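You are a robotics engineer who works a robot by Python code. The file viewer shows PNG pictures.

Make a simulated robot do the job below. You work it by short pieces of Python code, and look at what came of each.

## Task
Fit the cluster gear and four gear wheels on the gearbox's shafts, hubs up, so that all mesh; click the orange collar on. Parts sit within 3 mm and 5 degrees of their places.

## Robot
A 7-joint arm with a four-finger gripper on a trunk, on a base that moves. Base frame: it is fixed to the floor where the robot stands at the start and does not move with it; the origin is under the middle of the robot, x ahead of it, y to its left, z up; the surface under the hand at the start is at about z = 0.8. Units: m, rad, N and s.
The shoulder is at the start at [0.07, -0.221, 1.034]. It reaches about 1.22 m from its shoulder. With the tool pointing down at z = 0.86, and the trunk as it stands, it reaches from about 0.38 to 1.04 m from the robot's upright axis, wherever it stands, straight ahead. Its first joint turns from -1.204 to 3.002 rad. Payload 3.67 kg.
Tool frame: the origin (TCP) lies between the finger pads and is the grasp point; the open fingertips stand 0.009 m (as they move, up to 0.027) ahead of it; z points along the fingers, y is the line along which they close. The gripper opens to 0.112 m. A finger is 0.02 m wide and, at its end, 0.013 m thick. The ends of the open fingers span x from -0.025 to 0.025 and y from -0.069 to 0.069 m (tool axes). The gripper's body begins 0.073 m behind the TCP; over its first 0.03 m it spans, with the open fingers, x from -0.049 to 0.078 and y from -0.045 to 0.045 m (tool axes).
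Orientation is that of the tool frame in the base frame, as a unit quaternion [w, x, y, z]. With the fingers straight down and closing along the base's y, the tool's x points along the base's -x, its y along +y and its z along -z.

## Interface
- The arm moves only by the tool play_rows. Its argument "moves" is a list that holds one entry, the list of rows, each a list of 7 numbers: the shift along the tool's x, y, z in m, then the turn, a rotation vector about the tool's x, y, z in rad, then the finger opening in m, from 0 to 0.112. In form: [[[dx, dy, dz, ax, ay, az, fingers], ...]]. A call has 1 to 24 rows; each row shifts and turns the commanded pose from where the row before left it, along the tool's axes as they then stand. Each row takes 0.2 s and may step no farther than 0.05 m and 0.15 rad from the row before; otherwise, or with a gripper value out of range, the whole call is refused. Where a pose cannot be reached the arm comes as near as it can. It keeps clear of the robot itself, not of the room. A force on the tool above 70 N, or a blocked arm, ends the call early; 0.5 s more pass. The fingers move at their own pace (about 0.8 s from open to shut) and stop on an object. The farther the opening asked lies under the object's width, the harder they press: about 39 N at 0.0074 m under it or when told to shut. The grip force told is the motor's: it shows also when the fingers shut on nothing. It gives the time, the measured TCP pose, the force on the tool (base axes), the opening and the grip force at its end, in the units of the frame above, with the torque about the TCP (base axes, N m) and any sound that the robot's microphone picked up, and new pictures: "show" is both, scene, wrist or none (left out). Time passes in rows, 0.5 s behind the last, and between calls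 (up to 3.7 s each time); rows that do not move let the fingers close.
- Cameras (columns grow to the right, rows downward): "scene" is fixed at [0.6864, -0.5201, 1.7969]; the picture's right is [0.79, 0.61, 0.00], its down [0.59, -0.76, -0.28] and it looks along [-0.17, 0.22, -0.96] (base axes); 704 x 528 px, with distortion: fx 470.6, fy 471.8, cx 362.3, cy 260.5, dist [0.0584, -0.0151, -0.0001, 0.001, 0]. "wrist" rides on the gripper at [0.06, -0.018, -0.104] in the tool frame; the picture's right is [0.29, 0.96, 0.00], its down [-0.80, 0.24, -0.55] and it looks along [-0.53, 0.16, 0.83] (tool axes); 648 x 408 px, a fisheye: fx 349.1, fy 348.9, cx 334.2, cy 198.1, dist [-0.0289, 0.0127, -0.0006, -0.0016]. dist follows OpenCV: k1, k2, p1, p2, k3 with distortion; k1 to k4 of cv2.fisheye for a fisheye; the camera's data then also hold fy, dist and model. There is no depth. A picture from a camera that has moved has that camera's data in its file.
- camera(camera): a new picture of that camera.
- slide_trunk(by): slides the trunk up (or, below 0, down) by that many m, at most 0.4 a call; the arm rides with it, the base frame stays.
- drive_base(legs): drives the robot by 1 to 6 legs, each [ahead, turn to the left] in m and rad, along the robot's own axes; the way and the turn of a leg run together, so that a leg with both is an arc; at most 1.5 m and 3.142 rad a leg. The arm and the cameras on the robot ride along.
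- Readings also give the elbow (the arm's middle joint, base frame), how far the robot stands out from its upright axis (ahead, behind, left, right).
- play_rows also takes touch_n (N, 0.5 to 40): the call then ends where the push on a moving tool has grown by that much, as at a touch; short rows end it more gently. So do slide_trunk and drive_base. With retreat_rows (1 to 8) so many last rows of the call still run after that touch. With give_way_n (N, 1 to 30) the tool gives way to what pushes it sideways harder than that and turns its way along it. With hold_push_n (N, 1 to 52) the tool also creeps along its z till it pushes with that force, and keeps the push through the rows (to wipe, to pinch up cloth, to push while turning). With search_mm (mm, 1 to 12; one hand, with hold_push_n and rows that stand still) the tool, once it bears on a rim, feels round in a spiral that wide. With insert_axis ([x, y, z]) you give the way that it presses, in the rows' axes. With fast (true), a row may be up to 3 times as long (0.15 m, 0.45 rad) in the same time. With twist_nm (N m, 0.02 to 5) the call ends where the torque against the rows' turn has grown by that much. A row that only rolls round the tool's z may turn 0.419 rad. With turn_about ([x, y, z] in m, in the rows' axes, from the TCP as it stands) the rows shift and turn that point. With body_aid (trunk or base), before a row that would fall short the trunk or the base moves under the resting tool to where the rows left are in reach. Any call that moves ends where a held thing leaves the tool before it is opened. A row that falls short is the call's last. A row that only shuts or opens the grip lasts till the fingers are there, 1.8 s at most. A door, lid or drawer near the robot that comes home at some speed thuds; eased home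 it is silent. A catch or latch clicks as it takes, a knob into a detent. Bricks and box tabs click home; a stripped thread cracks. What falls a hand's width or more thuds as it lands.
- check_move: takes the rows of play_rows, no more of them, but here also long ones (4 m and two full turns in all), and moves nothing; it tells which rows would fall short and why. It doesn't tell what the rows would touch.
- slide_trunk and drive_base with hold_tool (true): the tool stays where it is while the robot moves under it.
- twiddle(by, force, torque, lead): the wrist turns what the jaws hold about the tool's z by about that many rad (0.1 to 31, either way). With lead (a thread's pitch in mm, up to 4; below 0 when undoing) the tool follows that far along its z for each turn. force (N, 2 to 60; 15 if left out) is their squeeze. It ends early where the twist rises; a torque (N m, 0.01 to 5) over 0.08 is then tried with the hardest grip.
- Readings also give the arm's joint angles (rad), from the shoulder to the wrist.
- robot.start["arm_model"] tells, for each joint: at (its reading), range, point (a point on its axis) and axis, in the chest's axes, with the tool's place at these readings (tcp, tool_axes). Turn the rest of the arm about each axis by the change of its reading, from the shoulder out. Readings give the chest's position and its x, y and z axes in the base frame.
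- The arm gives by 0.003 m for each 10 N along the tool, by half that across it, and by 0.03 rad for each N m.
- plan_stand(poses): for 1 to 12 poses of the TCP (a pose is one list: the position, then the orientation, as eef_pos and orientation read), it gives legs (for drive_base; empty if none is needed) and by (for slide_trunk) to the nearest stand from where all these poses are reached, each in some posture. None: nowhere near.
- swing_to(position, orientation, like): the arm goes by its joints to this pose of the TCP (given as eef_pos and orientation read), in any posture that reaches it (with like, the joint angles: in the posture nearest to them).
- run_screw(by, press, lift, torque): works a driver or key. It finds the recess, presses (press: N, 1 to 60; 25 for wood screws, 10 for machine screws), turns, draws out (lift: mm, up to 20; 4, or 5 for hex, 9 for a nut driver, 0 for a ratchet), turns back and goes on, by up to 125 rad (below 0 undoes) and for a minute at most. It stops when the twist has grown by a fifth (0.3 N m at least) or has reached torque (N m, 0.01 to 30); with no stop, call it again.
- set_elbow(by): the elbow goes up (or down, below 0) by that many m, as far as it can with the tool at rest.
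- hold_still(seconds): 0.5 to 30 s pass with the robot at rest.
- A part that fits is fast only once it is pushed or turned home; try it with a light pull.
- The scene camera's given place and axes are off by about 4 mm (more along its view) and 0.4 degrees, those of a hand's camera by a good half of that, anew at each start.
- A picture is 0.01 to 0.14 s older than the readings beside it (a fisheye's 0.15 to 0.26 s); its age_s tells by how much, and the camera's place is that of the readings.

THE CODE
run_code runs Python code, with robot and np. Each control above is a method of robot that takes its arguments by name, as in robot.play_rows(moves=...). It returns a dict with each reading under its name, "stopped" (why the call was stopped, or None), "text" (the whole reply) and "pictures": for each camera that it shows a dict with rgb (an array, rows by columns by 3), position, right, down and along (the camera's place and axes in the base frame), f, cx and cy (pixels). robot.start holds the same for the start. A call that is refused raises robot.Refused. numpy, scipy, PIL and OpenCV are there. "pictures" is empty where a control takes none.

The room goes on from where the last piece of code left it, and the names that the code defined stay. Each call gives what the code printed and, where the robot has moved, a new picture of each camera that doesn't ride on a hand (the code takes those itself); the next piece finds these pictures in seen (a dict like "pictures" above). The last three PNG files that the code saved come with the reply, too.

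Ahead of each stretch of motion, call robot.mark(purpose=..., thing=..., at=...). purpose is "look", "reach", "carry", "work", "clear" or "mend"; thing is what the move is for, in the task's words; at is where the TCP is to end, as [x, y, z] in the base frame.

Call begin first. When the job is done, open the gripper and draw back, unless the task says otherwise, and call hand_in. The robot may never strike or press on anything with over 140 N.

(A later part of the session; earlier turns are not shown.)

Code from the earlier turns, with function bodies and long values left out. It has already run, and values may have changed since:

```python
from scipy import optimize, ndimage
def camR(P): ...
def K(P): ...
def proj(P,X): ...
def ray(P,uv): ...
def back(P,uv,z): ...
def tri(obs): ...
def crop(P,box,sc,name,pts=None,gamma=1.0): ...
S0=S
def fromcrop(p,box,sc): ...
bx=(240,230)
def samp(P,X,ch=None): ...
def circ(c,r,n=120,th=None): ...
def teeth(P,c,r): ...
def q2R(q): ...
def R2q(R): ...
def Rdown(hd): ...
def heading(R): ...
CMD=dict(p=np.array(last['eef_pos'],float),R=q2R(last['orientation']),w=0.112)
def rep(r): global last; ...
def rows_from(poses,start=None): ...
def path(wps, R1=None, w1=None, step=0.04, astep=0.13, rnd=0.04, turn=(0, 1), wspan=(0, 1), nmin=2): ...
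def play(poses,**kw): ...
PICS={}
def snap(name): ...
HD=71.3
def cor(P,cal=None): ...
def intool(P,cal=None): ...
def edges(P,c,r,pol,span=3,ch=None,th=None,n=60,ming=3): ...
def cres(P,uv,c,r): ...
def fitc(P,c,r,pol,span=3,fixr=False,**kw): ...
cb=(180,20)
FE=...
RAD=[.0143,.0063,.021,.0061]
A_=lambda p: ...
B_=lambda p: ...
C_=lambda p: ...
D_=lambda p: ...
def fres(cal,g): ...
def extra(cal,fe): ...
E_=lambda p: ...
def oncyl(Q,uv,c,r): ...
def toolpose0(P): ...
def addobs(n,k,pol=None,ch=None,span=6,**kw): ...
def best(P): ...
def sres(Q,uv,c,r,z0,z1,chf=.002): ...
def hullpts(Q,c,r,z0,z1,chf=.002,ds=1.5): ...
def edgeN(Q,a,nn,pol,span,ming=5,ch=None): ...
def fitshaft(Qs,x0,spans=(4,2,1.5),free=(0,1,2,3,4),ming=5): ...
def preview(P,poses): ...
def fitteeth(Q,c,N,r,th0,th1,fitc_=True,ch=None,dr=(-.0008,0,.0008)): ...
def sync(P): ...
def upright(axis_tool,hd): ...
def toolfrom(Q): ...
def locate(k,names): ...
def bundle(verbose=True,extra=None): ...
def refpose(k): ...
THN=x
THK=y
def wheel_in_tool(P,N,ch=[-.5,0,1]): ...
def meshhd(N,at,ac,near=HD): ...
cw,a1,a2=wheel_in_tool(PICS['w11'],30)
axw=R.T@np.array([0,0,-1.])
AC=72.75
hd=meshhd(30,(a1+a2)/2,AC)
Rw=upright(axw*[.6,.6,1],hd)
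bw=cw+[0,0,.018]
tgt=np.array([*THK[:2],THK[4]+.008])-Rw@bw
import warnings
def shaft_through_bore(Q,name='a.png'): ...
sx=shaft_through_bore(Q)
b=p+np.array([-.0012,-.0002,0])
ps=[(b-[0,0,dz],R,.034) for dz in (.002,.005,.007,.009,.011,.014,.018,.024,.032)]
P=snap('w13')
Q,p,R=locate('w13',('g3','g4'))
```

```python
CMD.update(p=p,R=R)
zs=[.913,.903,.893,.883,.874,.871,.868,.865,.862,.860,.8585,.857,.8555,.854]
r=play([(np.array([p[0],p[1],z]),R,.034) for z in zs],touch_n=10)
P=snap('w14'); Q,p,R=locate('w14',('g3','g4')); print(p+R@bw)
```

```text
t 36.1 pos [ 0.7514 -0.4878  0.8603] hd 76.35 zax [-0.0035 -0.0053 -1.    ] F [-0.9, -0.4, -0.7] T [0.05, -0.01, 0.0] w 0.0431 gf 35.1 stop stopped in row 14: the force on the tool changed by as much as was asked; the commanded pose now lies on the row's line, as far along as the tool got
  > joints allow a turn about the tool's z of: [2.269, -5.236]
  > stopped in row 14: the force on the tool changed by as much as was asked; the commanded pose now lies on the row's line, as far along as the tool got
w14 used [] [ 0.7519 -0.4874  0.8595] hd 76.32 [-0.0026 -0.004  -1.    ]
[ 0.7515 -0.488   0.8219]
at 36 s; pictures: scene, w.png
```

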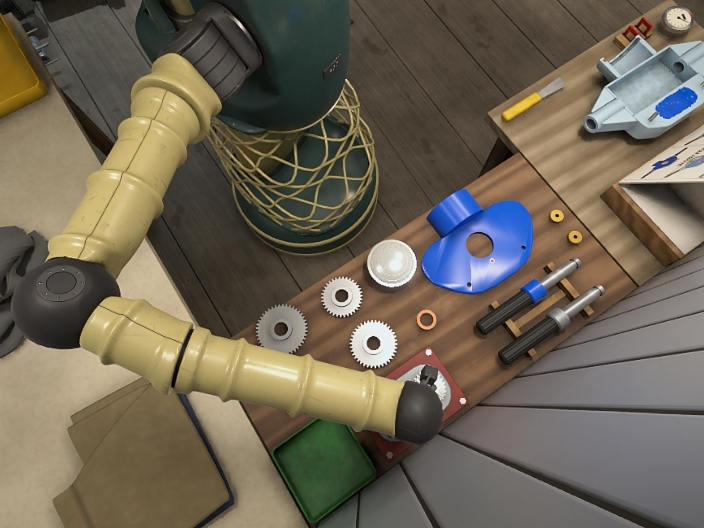

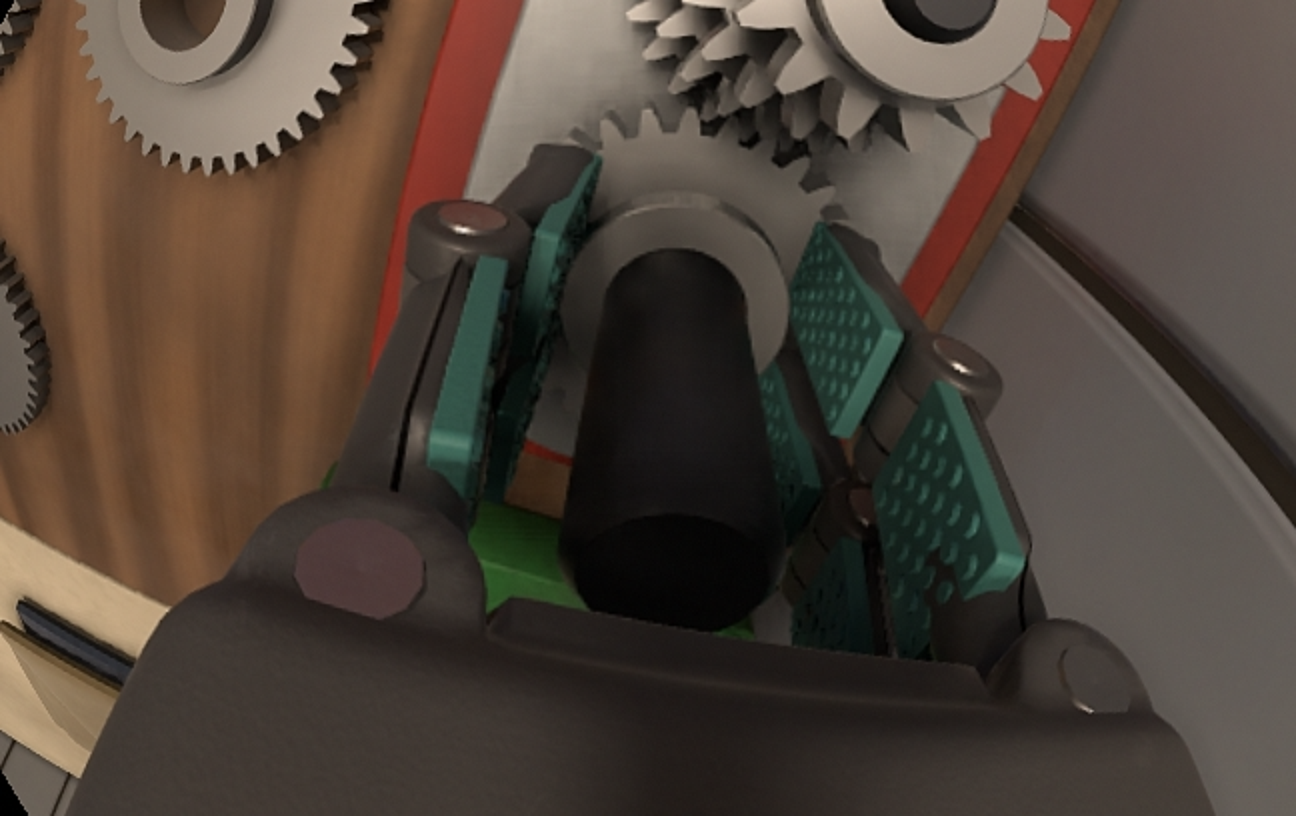

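```python
crop(S0,(355,228,430,303),12,'a.png'); crop(PICS['w1'],(250,0,400,70),8,'b.png')
Qs=cor(S0); Q1=refpose('w1')
for z in (.82,.84,.86,.88,.90,.92):
    c=back(Qs,fromcrop((760,166),bx,5),z)[0]; c,r_,_,m=fitc(Qs,c,.05,-1,span=4)
    e=np.array([fromcrop(q,cb,4.5) for q in [(422,3),(500,80),(660,129),(820,80),(897,3)]])
    print(z,c,r_,np.linalg.norm(back(Q1,e,z)[:,:2]-c[:2],axis=1))
```

```text
0.82 [ 0.5602 -0.2556  0.82  ] 0.053150247593886125 [0.0589 0.06   0.0612 0.0598 0.0582]
0.84 [ 0.5628 -0.261   0.84  ] 0.05205753014155351 [0.0517 0.0513 0.052  0.0523 0.0527]
0.86 [ 0.5654 -0.2664  0.86  ] 0.05097169334166327 [0.0448 0.0427 0.0428 0.0452 0.0479]
0.88 [ 0.568  -0.2718  0.88  ] 0.04987277052236924 [0.0386 0.0344 0.0337 0.0387 0.0438]
0.9 [ 0.5707 -0.2772  0.9   ] 0.04877783623973412 [0.0334 0.0265 0.0247 0.0331 0.0408]
0.92 [ 0.5733 -0.2826  0.92  ] 0.04768521660154785 [0.0298 0.0197 0.016  0.029  0.0392]
at 36 s; pictures: a.png, b.png
```

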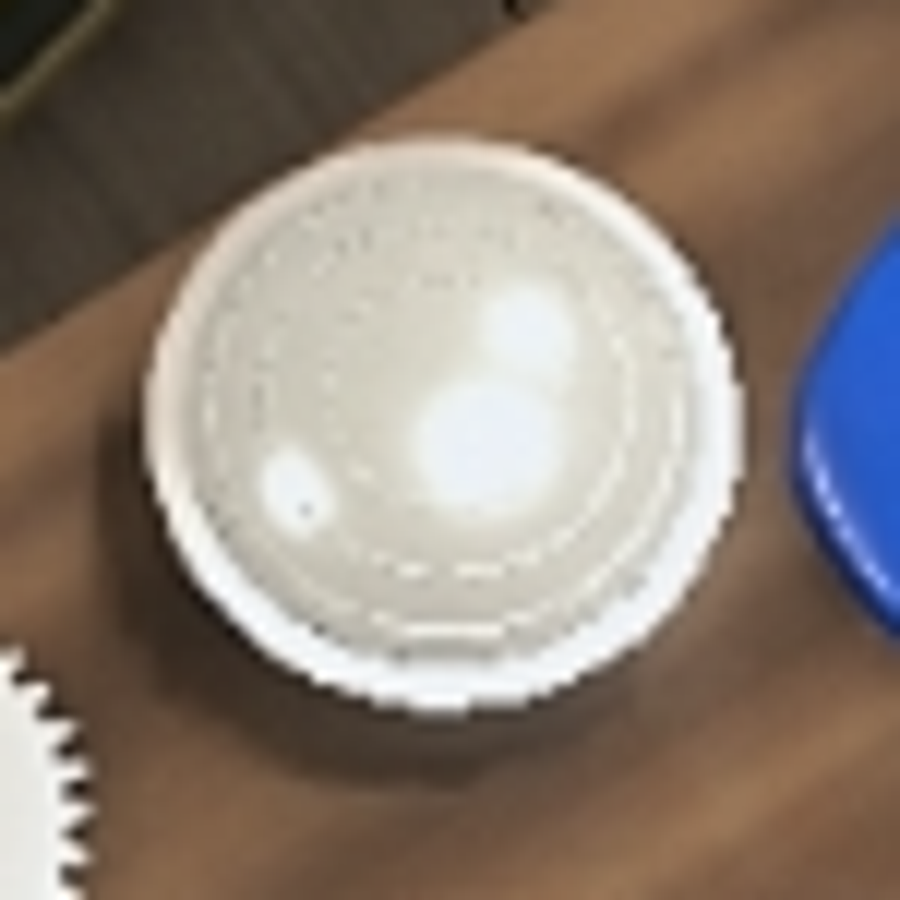

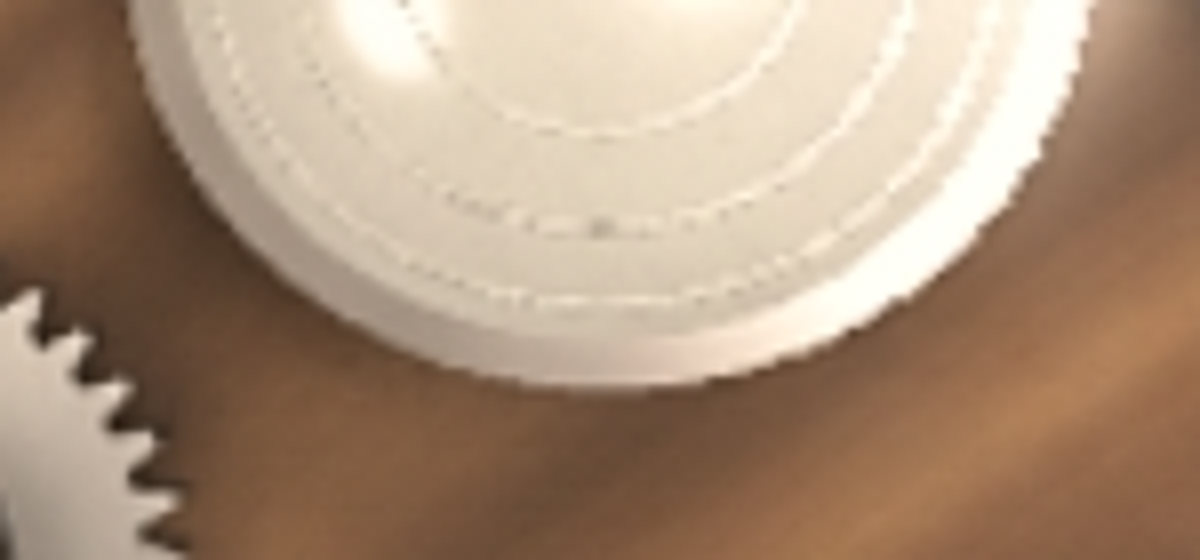

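```python
def release_and_reach(thing_old,thing,n,zh,w1=.064,hd=HD):
    global P,Q,p,R,r
    CMD.update(p=p,R=R)
    robot.mark(purpose='clear',thing=thing_old,at=[float(p[0]),float(p[1]),0.96])
    r=play([(p,R,.058),(p,R,.058)])
    g=FE[n]; robot.mark(purpose='reach',thing=thing,at=[float(g[0]),float(g[1]),float(g[2]+.02)])
    d=(g[:2]-p[:2]); d/=np.linalg.norm(d)
    r=play(path([[p[0],p[1],.972],[g[0],g[1],.925],[g[0],g[1],zh]],R1=Rdown(hd),w1=w1,step=.033,rnd=.035,wspan=(.35,.7),turn=(.35,.85)))
release_and_reach('smallest gear wheel','second gear wheel','g2',.853)
P=snap('w15'); Q,p,R=locate('w15',('g2','g3','g4','bA','bB')); T=intool(P)
ct=fitc(T,R.T@(FE['g2']-p),RAD[0],1,span=5); print(ct[:2],r['elbow'])
PICS['s2']=robot.camera(camera='scene')['pictures']['scene']
print('cluster scene',fitteeth(cor(PICS['s2']),[*THN[:2],THN[3]+.010],26,.0325,-60,200))
crop(PICS['s2'],(365,355,460,445),10,'a.png')
```

```text
t 37.1 pos [ 0.7505 -0.4871  0.8598] hd 76.35 zax [-0.0035 -0.0053 -1.    ] F [0.3, -0.4, -0.4] T [0.0, -0.01, 0.0] w 0.058 gf 0.2 stop None
  > mean force: [-0.09, -0.03, -0.19]
  > joints allow a turn about the tool's z of: [2.269, -5.236]
   meas-cmd [-0.0014  0.0003  0.0003]
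t 40.5 pos [ 0.5184 -0.3804  0.8526] hd 71.61 zax [ 0.0021  0.004  -1.    ] F [0.7, -0.5, -0.2] T [-0.02, -0.02, -0.01] w 0.064 gf 0.1 stop None
  > joints allow a turn about the tool's z of: [0.175, -5.76]
   meas-cmd [-0.0006 -0.0025 -0.0004]
w15 used ['g2', 'g3'] [ 0.518  -0.3799  0.8548] hd 71.63 [ 0.0041  0.003  -1.    ]
(array([0.002 , 0.0003, 0.0373]), np.float64(0.014224802326182867)) [0.1815, -0.7162, 1.144]
cluster scene (array([ 0.7728, -0.4202]), np.float64(3.4512770348145967), np.float64(25.07492641642503))
at 41 s; pictures: scene, w.png, a.png
```

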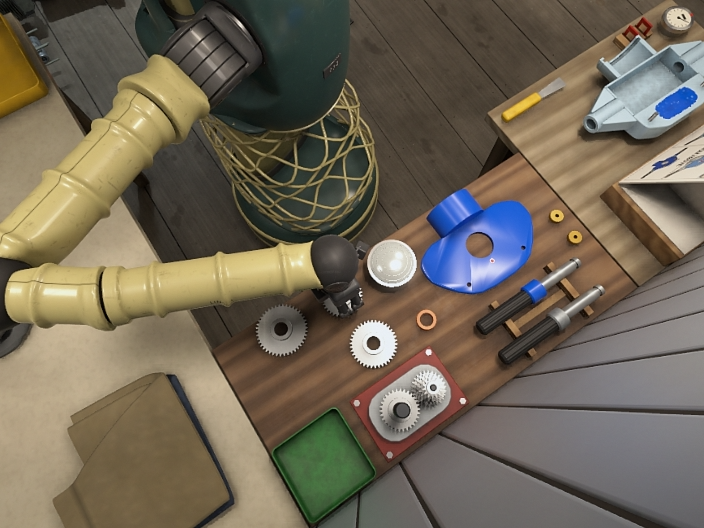

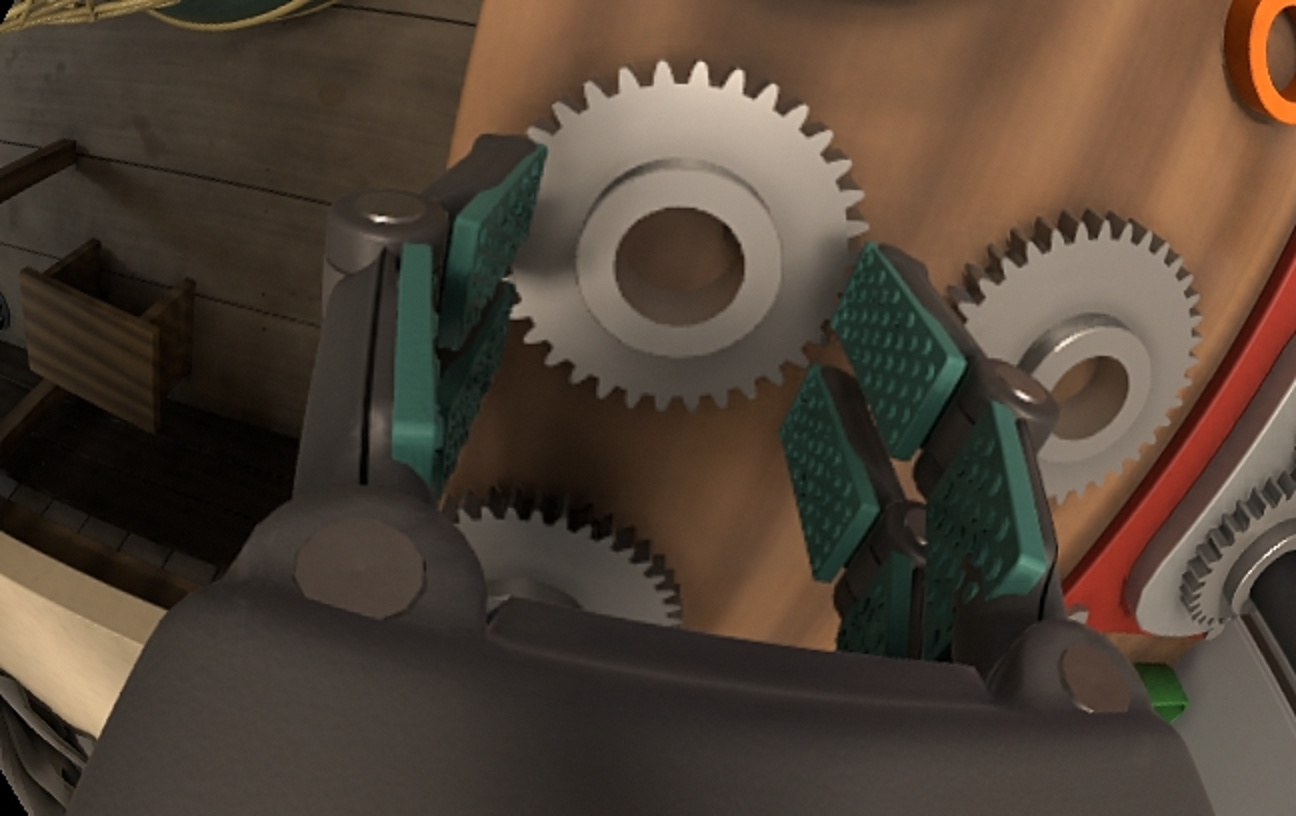

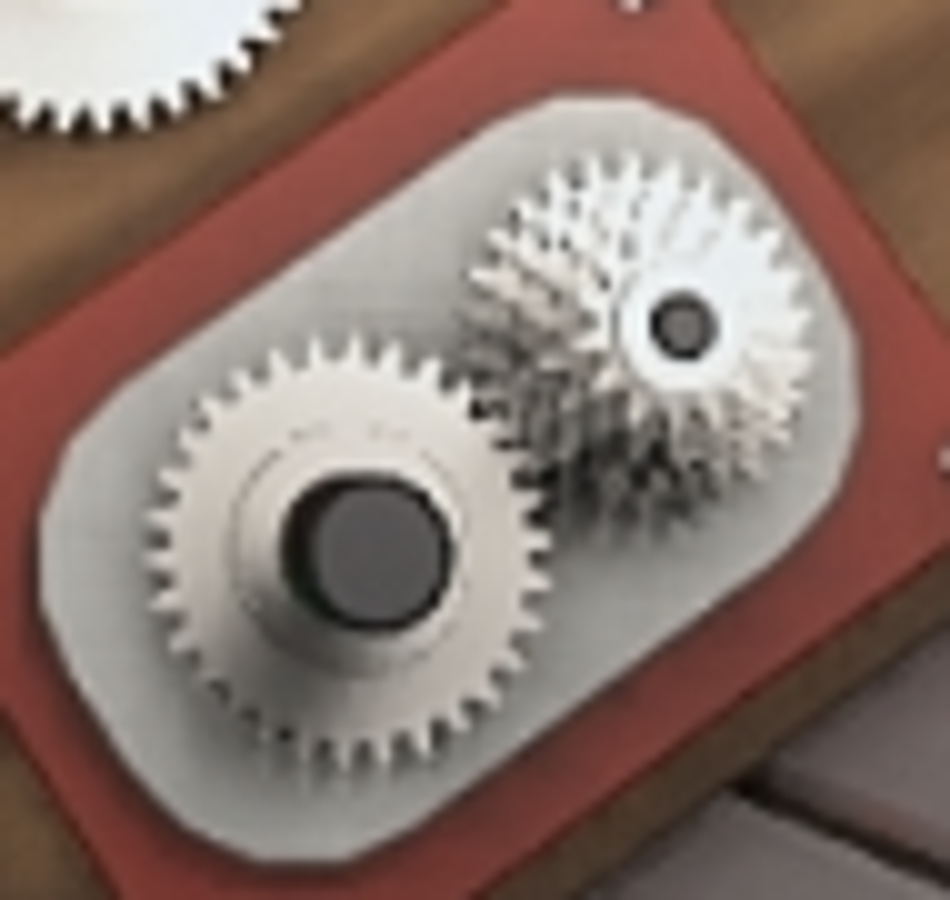

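```python
def grip_wheel(k,N,marks):
    global P,Q,p,R,r,cw,a1,a2,axw
    CMD.update(p=p,R=R); tgt=p+R@ct[0]+[0,0,.0203]
    ps=path([tgt],w1=.056,step=.008)
    r=play(ps+[(tgt,R,.034),(tgt,R,.034),(tgt,R,.034)])
    P=snap(k); Q,p,R=locate(k,marks); cw,a1,a2=wheel_in_tool(P,N); axw=R.T@np.array([0,0,-1.]); print(axw,meshhd(N,a1,AC),meshhd(N,a2,AC))
print(fitteeth(Q,FE['g2']-[0,0,.008],34,.0425,0,360,ch=[-.5,0,1]))
grip_wheel('w16',34,('g3',))
```

```text
(array([ 0.519 , -0.3774]), np.float64(-2.134992809965027), np.float64(17.030869940146317))
t 42.5 pos [ 0.5187 -0.3756  0.8364] hd 71.61 zax [ 0.0021  0.004  -1.    ] F [-1.7, -0.3, 3.7] T [-0.17, -0.23, -0.05] w 0.0444 gf 37.9 stop None
  > mean force: [-1.28, -0.07, 4.99]
  > joints allow a turn about the tool's z of: [0.175, -5.76]
   meas-cmd [-0.0004  0.0023 -0.0014]
w16 used ['g3'] [ 0.5188 -0.3754  0.8366] hd 71.59 [ 0.002   0.0044 -1.    ]
wheel in tool [-0.0023  0.0002  0.0192] 0.014282664500352399 (np.float64(-0.7131080411706876), np.float64(35.33483595734476)) (np.float64(-0.219624450490511), np.float64(13.537170125279559))
[-0.0048 -0.0005  1.    ] 75.68395078235872 76.17743437303892
at 43 s; pictures: scene, w.png
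```

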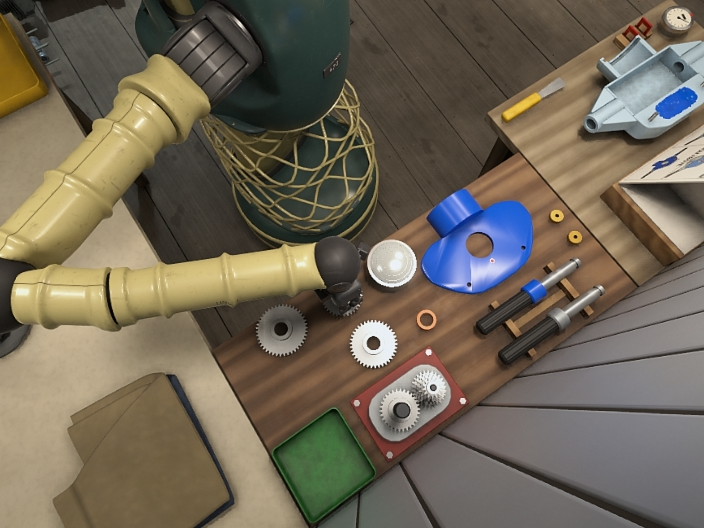

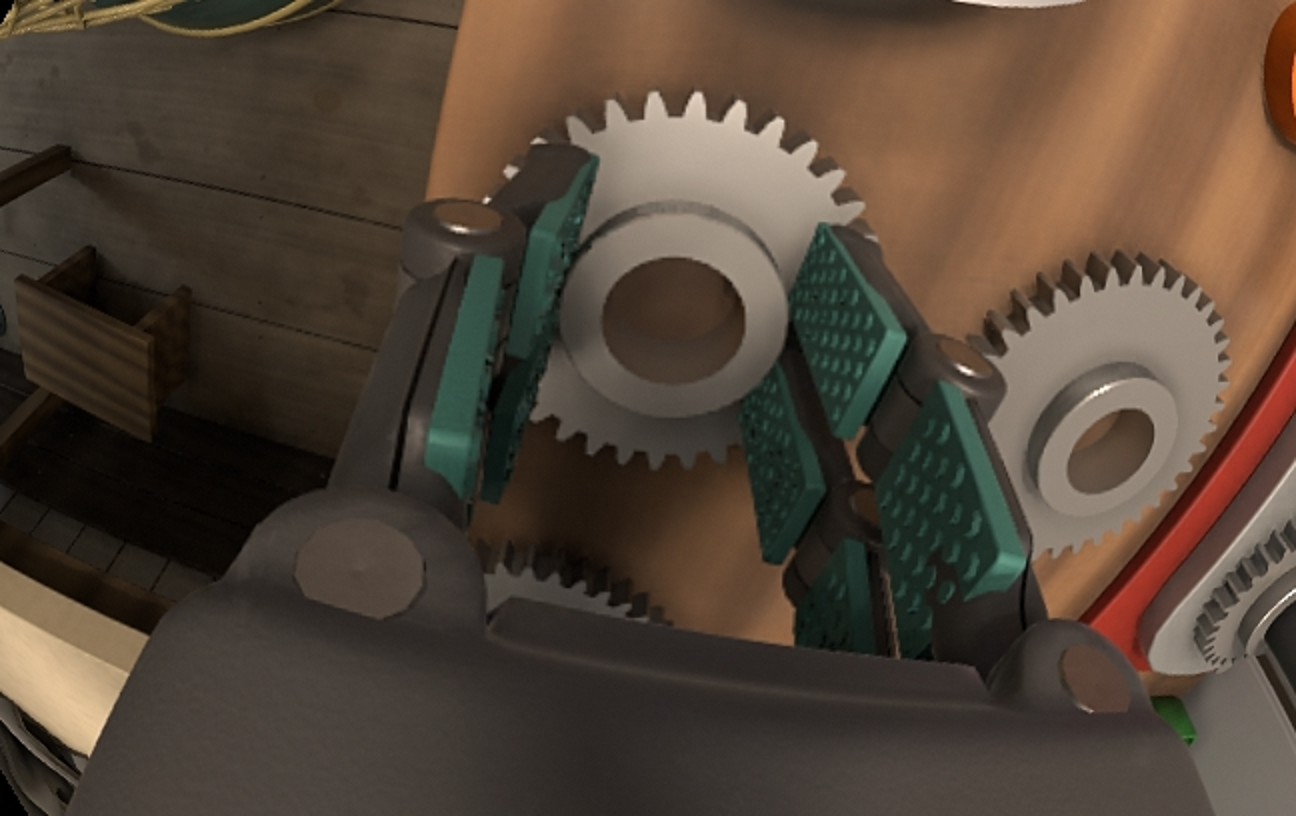

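```python
def carry_wheel(k,N,thing,zend,marks):
    global P,Q,p,R,r,bw,cw,off
    CMD.update(p=p,R=R); hd=meshhd(N,(a1+a2)/2,AC); Rw=upright(axw*[.6,.6,1],hd); print('hd',hd)
    robot.mark(purpose='carry',thing=thing,at=[.7506,-.4869,zend])
    bw=cw+[0,0,.018]; tgt=np.array([*THK[:2],THK[4]+.008])-Rw@bw
    d=tgt[:2]-p[:2]; d/=np.linalg.norm(d); v=tgt[:2]-.09*d
    r=play(path([p+[0,0,.05],[v[0],v[1],.975],tgt+[0,0,.022],tgt],R1=Rw,step=.03,rnd=.04,turn=(.1,.8)))
    P=snap(k); Q,p,R=locate(k,marks); cw,_,_=wheel_in_tool(P,N); bw=cw+[0,0,.018]; print(p+R@bw)
    off=shaft_through_bore(Q)-(p+R@bw)[:2]; print('offset',off)
carry_wheel('w17',34,'second gear wheel',.877,('g4',))
```

```text
hd 75.9306925776988
t 45.8 pos [ 0.7529 -0.487   0.9511] hd 75.78 zax [ 0.0004  0.0028 -1.    ] F [-0.9, 0.1, -4.9] T [0.05, 0.0, 0.02] w 0.0444 gf 38.9 stop None
  > joints allow a turn about the tool's z of: [2.269, -5.236]
   meas-cmd [ 0.002  -0.0023 -0.0013]
w17 used ['g4'] [ 0.7517 -0.4868  0.9507] hd 75.70 [-0.0011  0.0047 -1.    ]
wheel in tool [-0.0023  0.0002  0.0191] 0.014295555598592314 (np.float64(-0.17368274846807955), np.float64(7.029082434803022)) (np.float64(-0.47922758090183337), np.float64(4.037492589338734))
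[ 0.7513 -0.4889  0.9136]
thick seen [ 0.7501 -0.4875] [-0.0005 -0.0006] 0.21716734736670557 50  cluster hub seen [ 0.0001 -0.0001] 0.2446141821603257 35
offset [-0.0011  0.0014]
at 46 s; pictures: scene, w.png, a.png
```

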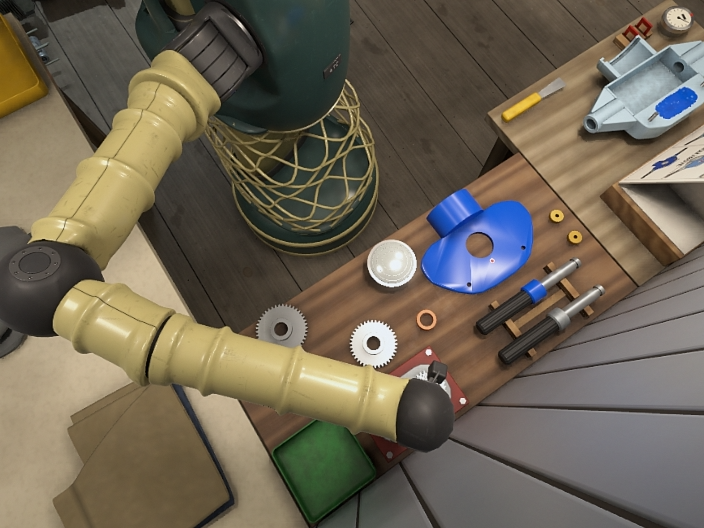

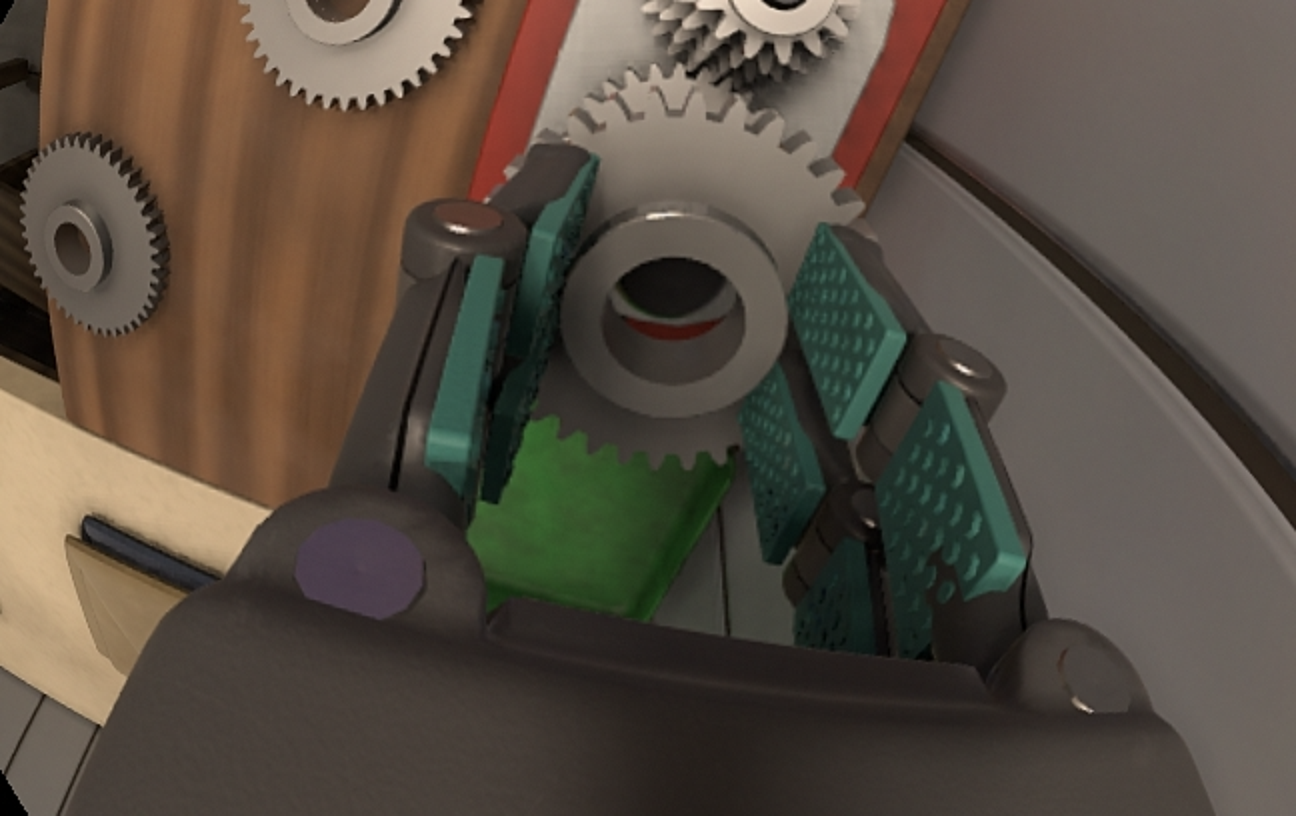

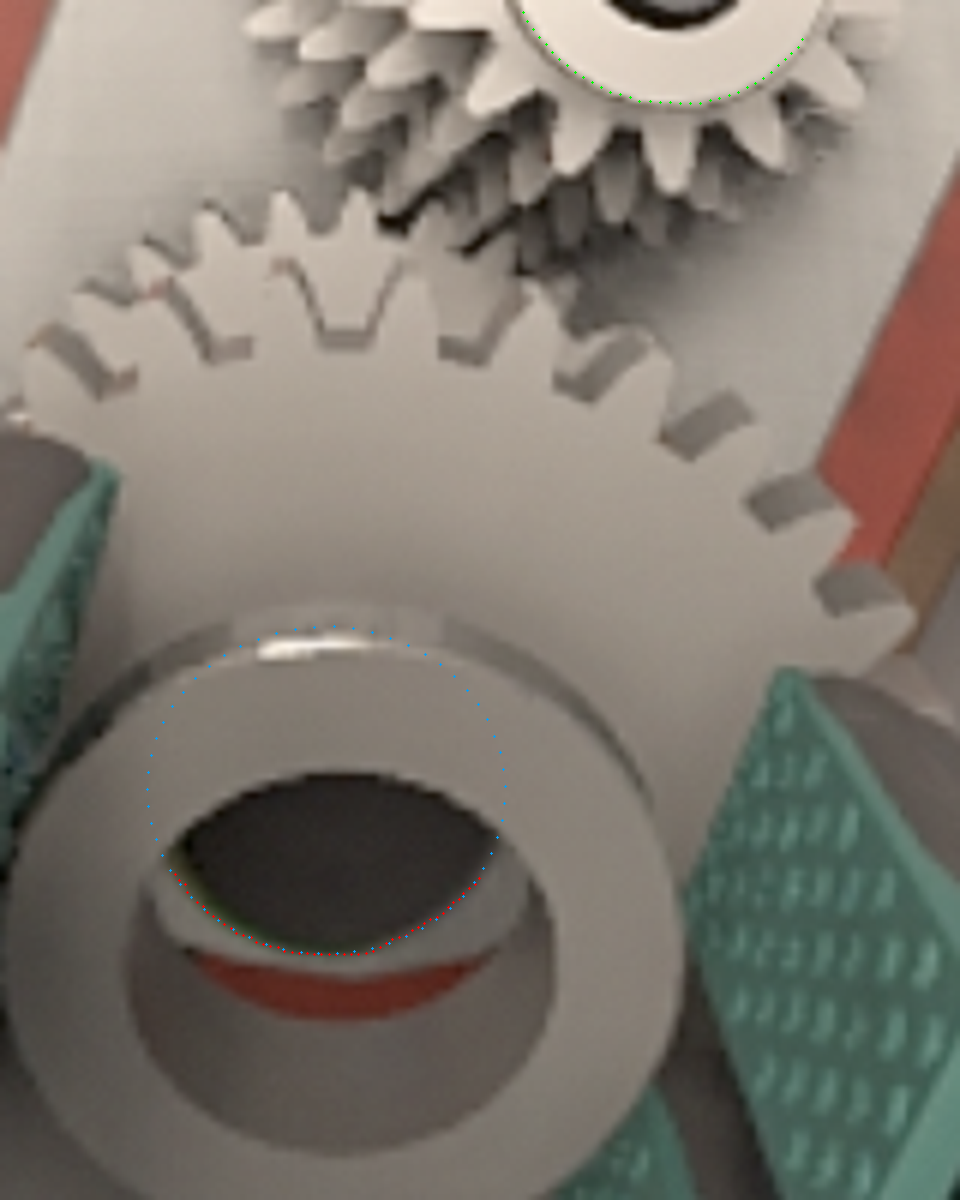

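```python
def lower_wheel(k,zend,marks=()):
    global P,Q,p,R,r
    CMD.update(p=p,R=R); b=p+np.r_[off,0]; z0=p[2]
    zs=[z0-dz for dz in (.0015,.004,.006,.008,.010,.013,.017)]
    n=max(1,int(np.ceil((zs[-1]-zend-.013)/.008))); zs+=list(np.linspace(zs[-1],zend+.013,n+1)[1:])
    zs+=[zend+d for d in (.010,.007,.004,.002,0,-.0015,-.003,-.0045,-.006)]
    r=play([(np.array([b[0],b[1],z]),R,.034) for z in zs],touch_n=10)
    P=snap(k); Q,p,R=locate(k,marks); print(p+R@bw,'expected tcp z',zend)
lower_wheel('w18',.877)
```

```text
t 51.2 pos [ 0.752  -0.486   0.8783] hd 75.94 zax [ 0.0032  0.0025 -1.    ] F [3.3, -3.1, -2.5] T [-0.06, -0.04, 0.04] w 0.0444 gf 38.9 stop stopped in row 22: the force on the tool changed by as much as was asked; the commanded pose now lies on the row's line, as far along as the tool got
  > joints allow a turn about the tool's z of: [2.269, -5.236]
  > stopped in row 22: the force on the tool changed by as much as was asked; the commanded pose now lies on the row's line, as far along as the tool got
w18 used [] [ 0.7517 -0.4849  0.8777] hd 75.88 [ 0.0018  0.0029 -1.    ]
[ 0.7514 -0.4871  0.8406] expected tcp z 0.877
at 51 s; pictures: scene, w.png
```

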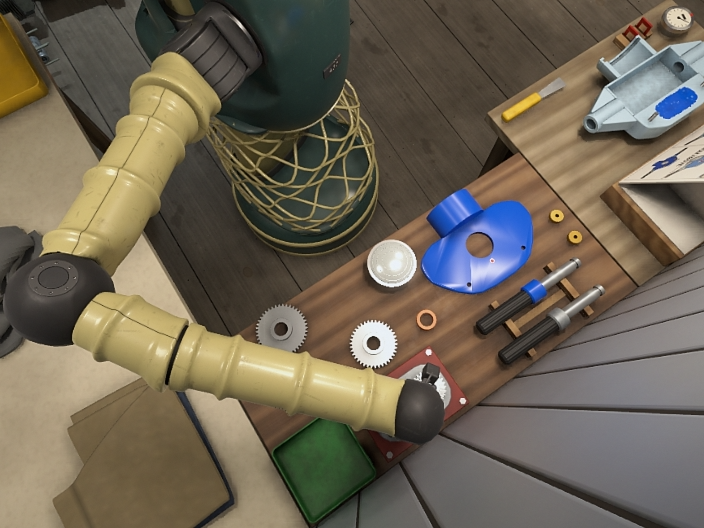

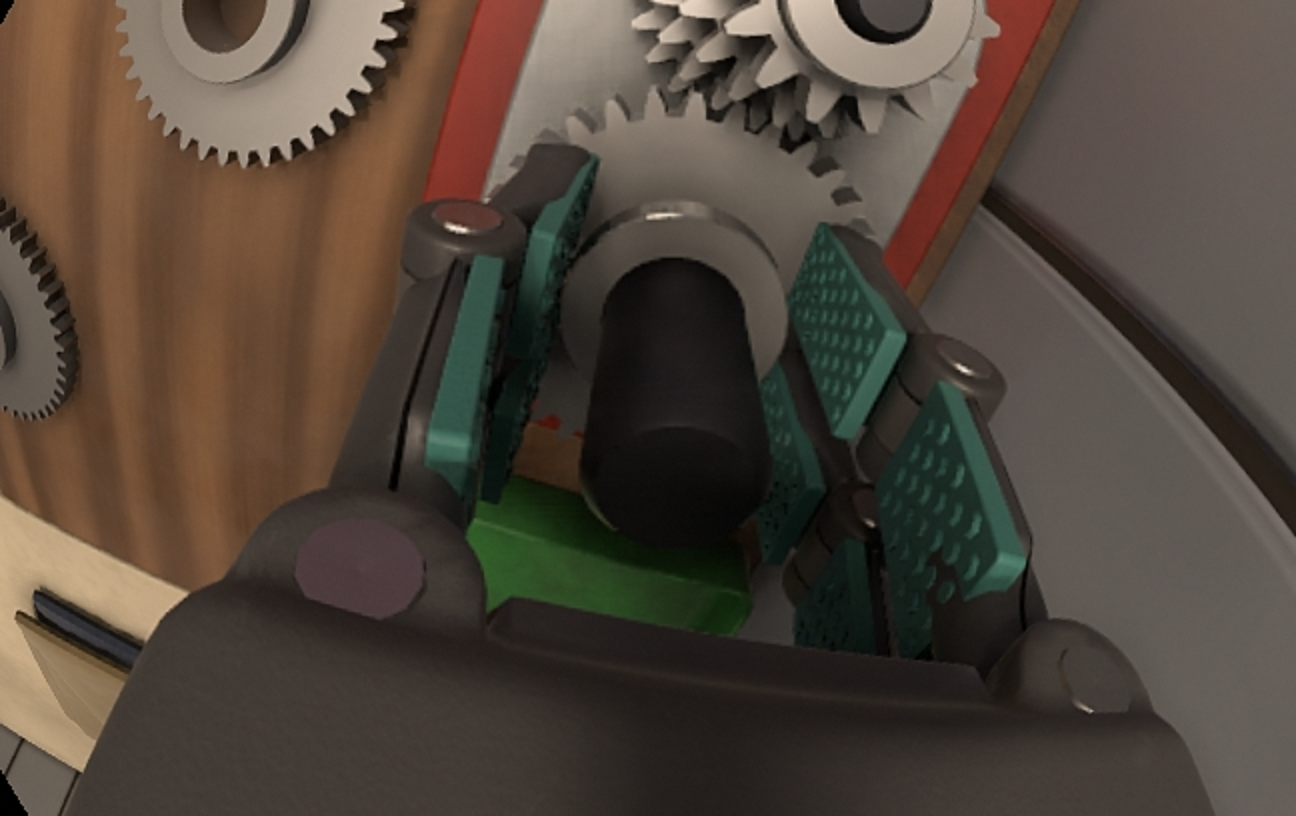

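```python
release_and_reach('second gear wheel','third gear wheel','g3',.853)
P=snap('w19'); Q,p,R=locate('w19',('g3','g4','bA','bB')); T=intool(P)
ct=fitc(T,R.T@(FE['g3']-p),RAD[0],1,span=5); print(ct[:2],r['elbow'])
PICS['s3']=robot.camera(camera='scene')['pictures']['scene']
print('cluster scene',fitteeth(cor(PICS['s3']),[*THN[:2],THN[3]+.010],26,.0325,-60,200))
crop(PICS['s3'],(365,355,460,445),10,'a.png')
```

```text
t 52.5 pos [ 0.7516 -0.486   0.8787] hd 75.94 zax [ 0.0019  0.004  -1.    ] F [-0.2, 0.4, -0.6] T [0.02, -0.02, 0.01] w 0.0583 gf 0.0 stop None
  > mean force: [0.11, 0.07, -0.62]
  > joints allow a turn about the tool's z of: [2.269, -5.236]
   meas-cmd [-0.0001 -0.0011  0.001 ]
t 55.8 pos [ 0.6318 -0.4145  0.8529] hd 70.94 zax [-0.0016 -0.0012 -1.    ] F [0.3, -0.4, -0.1] T [0.0, -0.03, -0.04] w 0.063 gf 0.0 stop None
  > joints allow a turn about the tool's z of: [0.349, -5.585]
   meas-cmd [-0.0007  0.0009 -0.0001]
w19 used ['g3', 'g4', 'bA'] [ 0.6317 -0.4128  0.8533] hd 71.07 [-0.0014 -0.0018 -1.    ]
(array([-0.0022,  0.0018,  0.0359]), np.float64(0.014267784197939658)) [0.2501, -0.6804, 1.1959]
cluster scene (array([ 0.7728, -0.4202]), np.float64(3.4833578113304235), np.float64(25.48245828518702))
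at 56 s; pictures: scene, w.png, a.png
```

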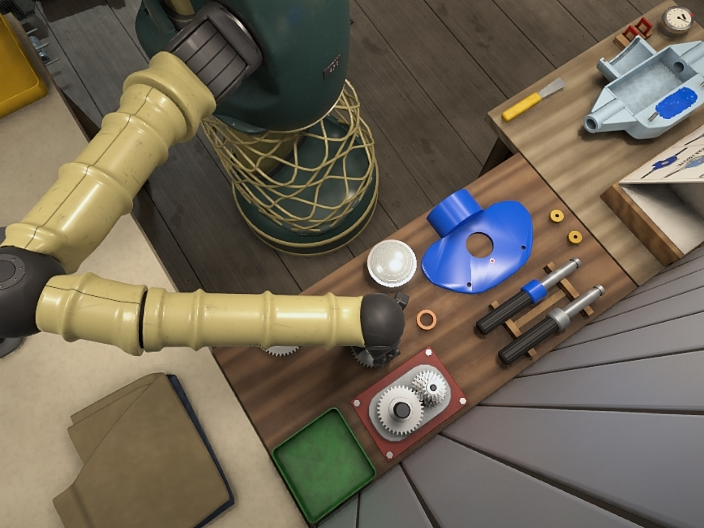

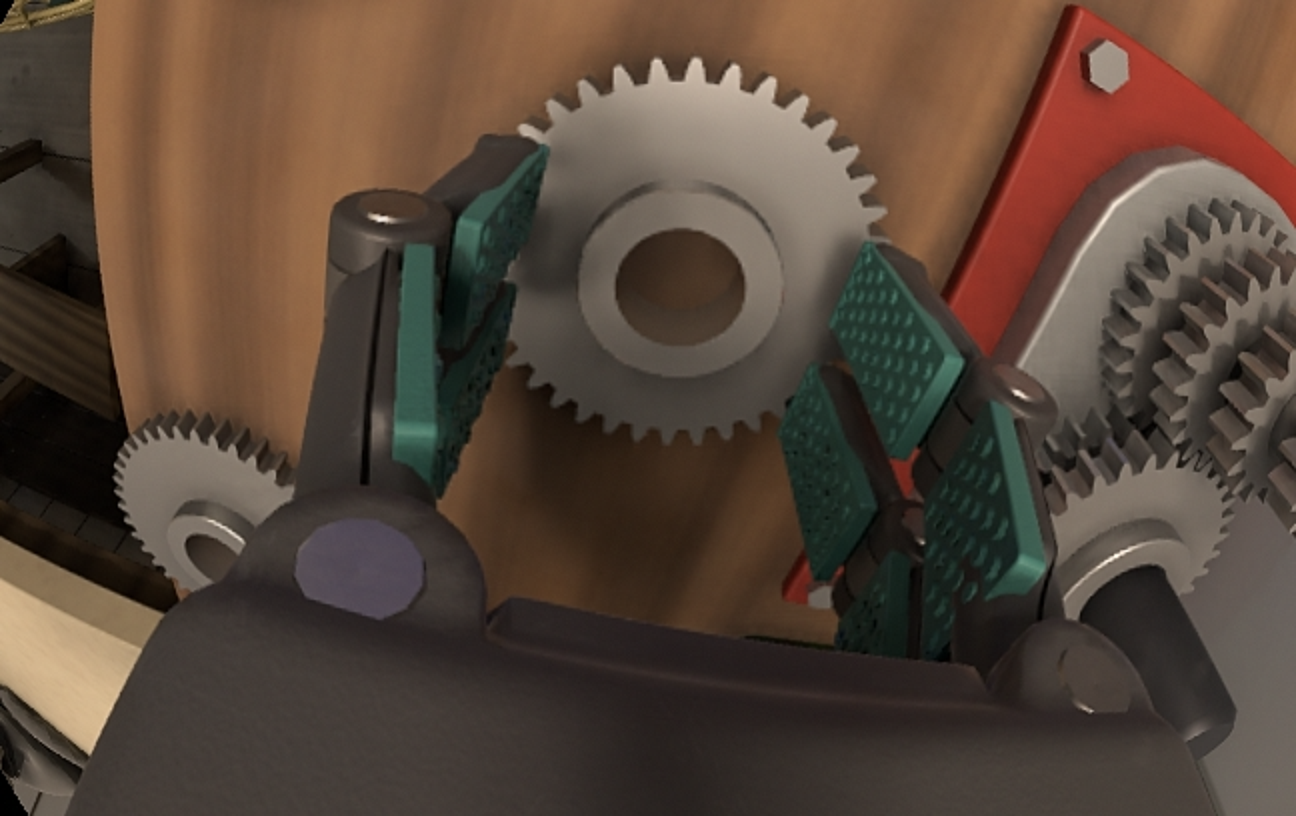

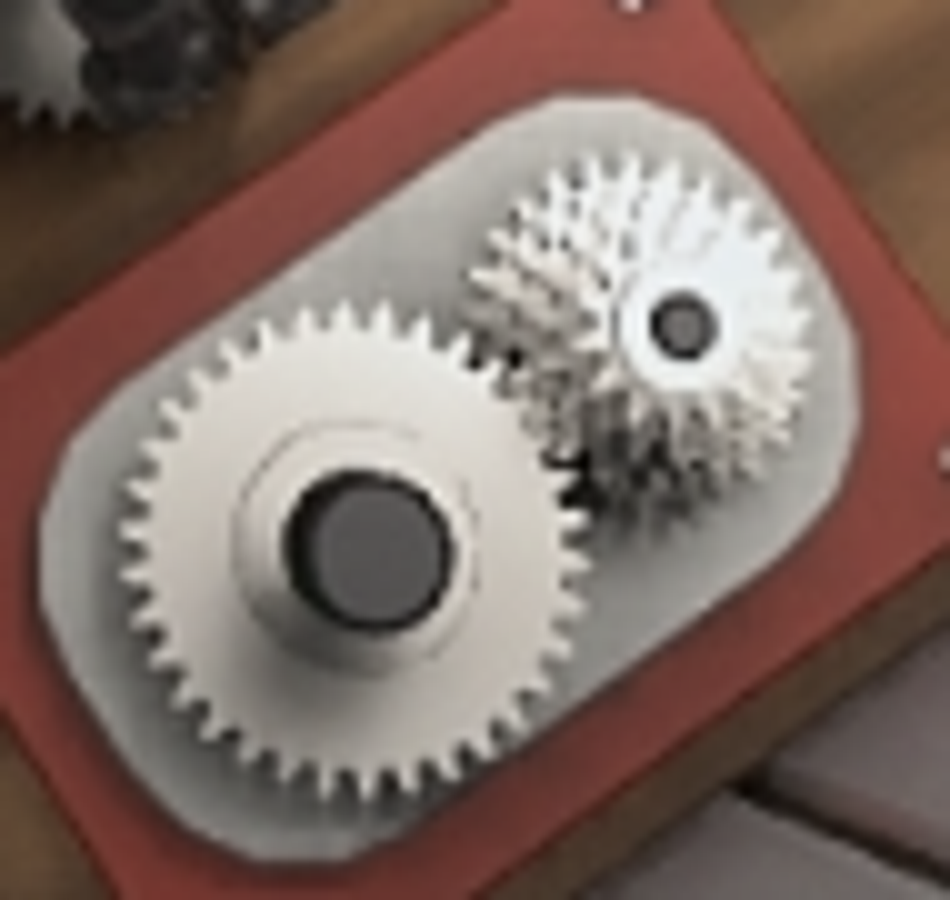

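```python
print(fitteeth(Q,FE['g3']-[0,0,.008],38,.0475,0,360,ch=[-.5,0,1]))
ct=(ct[0]*[.75,.75,1]-[0,0,.0004],)
grip_wheel('w20',38,('bB',))
```

```text
(array([ 0.6327, -0.4149]), np.float64(-0.9440429314750144), np.float64(13.658204488419065))
t 57.6 pos [ 0.6319 -0.4162  0.8367] hd 70.94 zax [-0.004   0.0021 -1.    ] F [-0.8, 0.8, 0.4] T [0.08, 0.14, -0.03] w 0.0436 gf 36.2 stop None
  > mean force: [0.67, -0.25, 0.17]
  > joints allow a turn about the tool's z of: [0.349, -5.585]
   meas-cmd [-0.0004 -0.0014 -0.0015]
w20 used [] [ 0.632  -0.4162  0.8371] hd 70.93 [-0.0033  0.0019 -1.    ]
wheel in tool [ 0.0002 -0.      0.0205] 0.01412821764028061 (np.float64(-4.586613074438089), np.float64(35.89188068956337)) (np.float64(-4.238479067894922), np.float64(11.383713462374212))
[-0.0007  0.0038  1.    ] 71.42654482029876 71.7746788268419
at 58 s; pictures: scene, w.png
```

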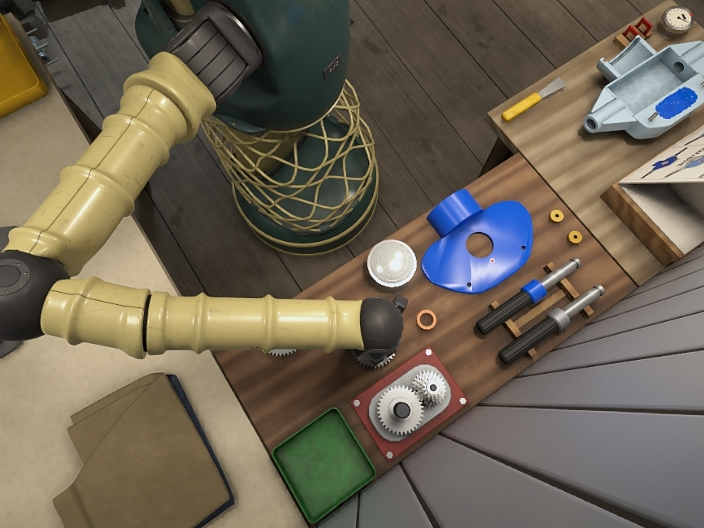

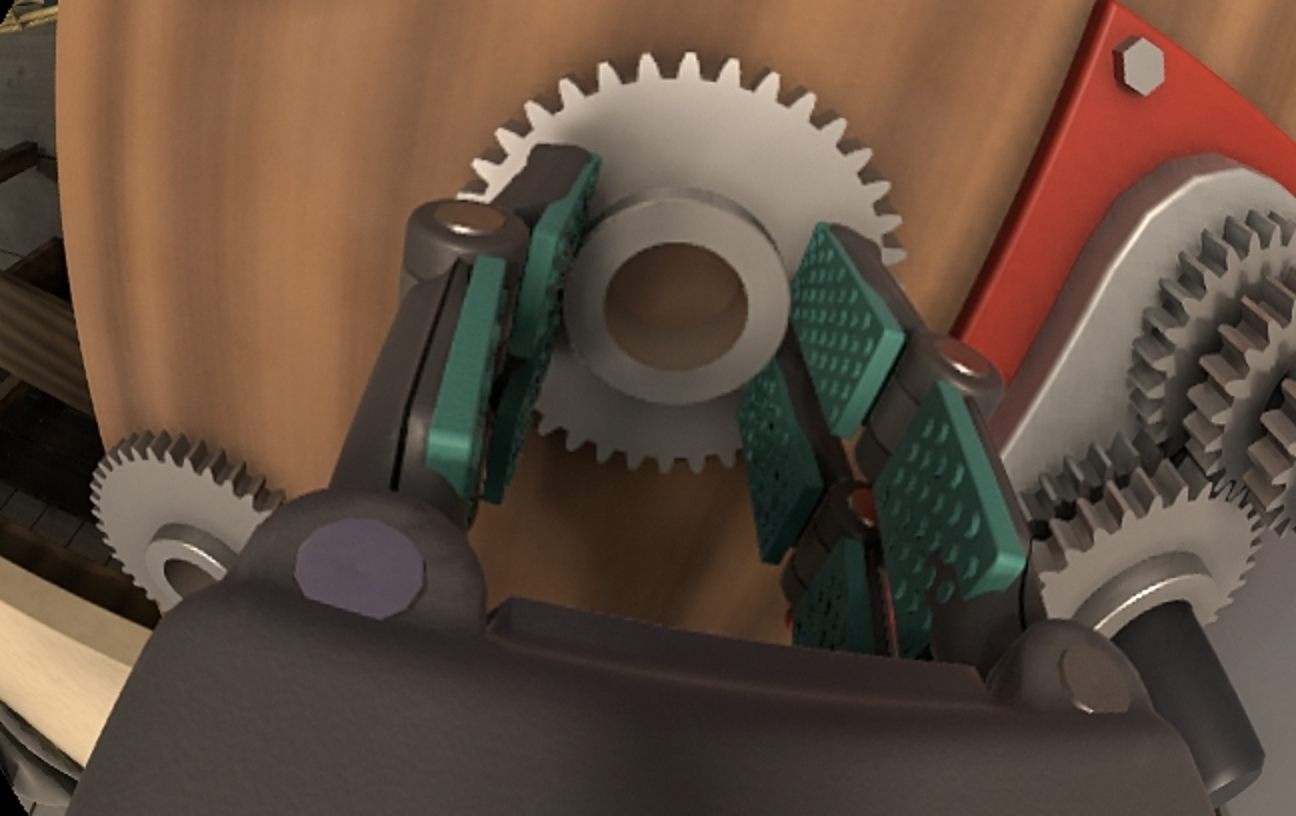

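```python
carry_wheel('w21',38,'third gear wheel',.896,('g4',))
```

```text
hd 71.60061182357033
t 60.3 pos [ 0.7516 -0.4857  0.9571] hd 71.52 zax [-0.0016 -0.0012 -1.    ] F [0.1, 0.0, -5.2] T [0.0, -0.03, -0.01] w 0.0436 gf 35.6 stop None
  > joints allow a turn about the tool's z of: [0.698, -5.236]
   meas-cmd [0.0009 0.0014 0.0034]
w21 used ['g4'] [ 0.7509 -0.4861  0.9563] hd 71.53 [-0.0012 -0.0015 -1.    ]
wheel in tool [ 0.0001 -0.      0.0206] 0.014119391921712637 (np.float64(4.478225028432678), np.float64(14.126486063177543)) (np.float64(-4.615405257063059), np.float64(2.7383149375627274))
[ 0.7509 -0.486   0.9177]
thick seen [ 0.7508 -0.4862] [0.0002 0.0007] 0.3078269453826016 50  cluster hub seen [0.0001 0.0009] 0.19785088037566384 30
offset [-0.0001 -0.0002]
at 60 s; pictures: scene, w.png, a.png
```

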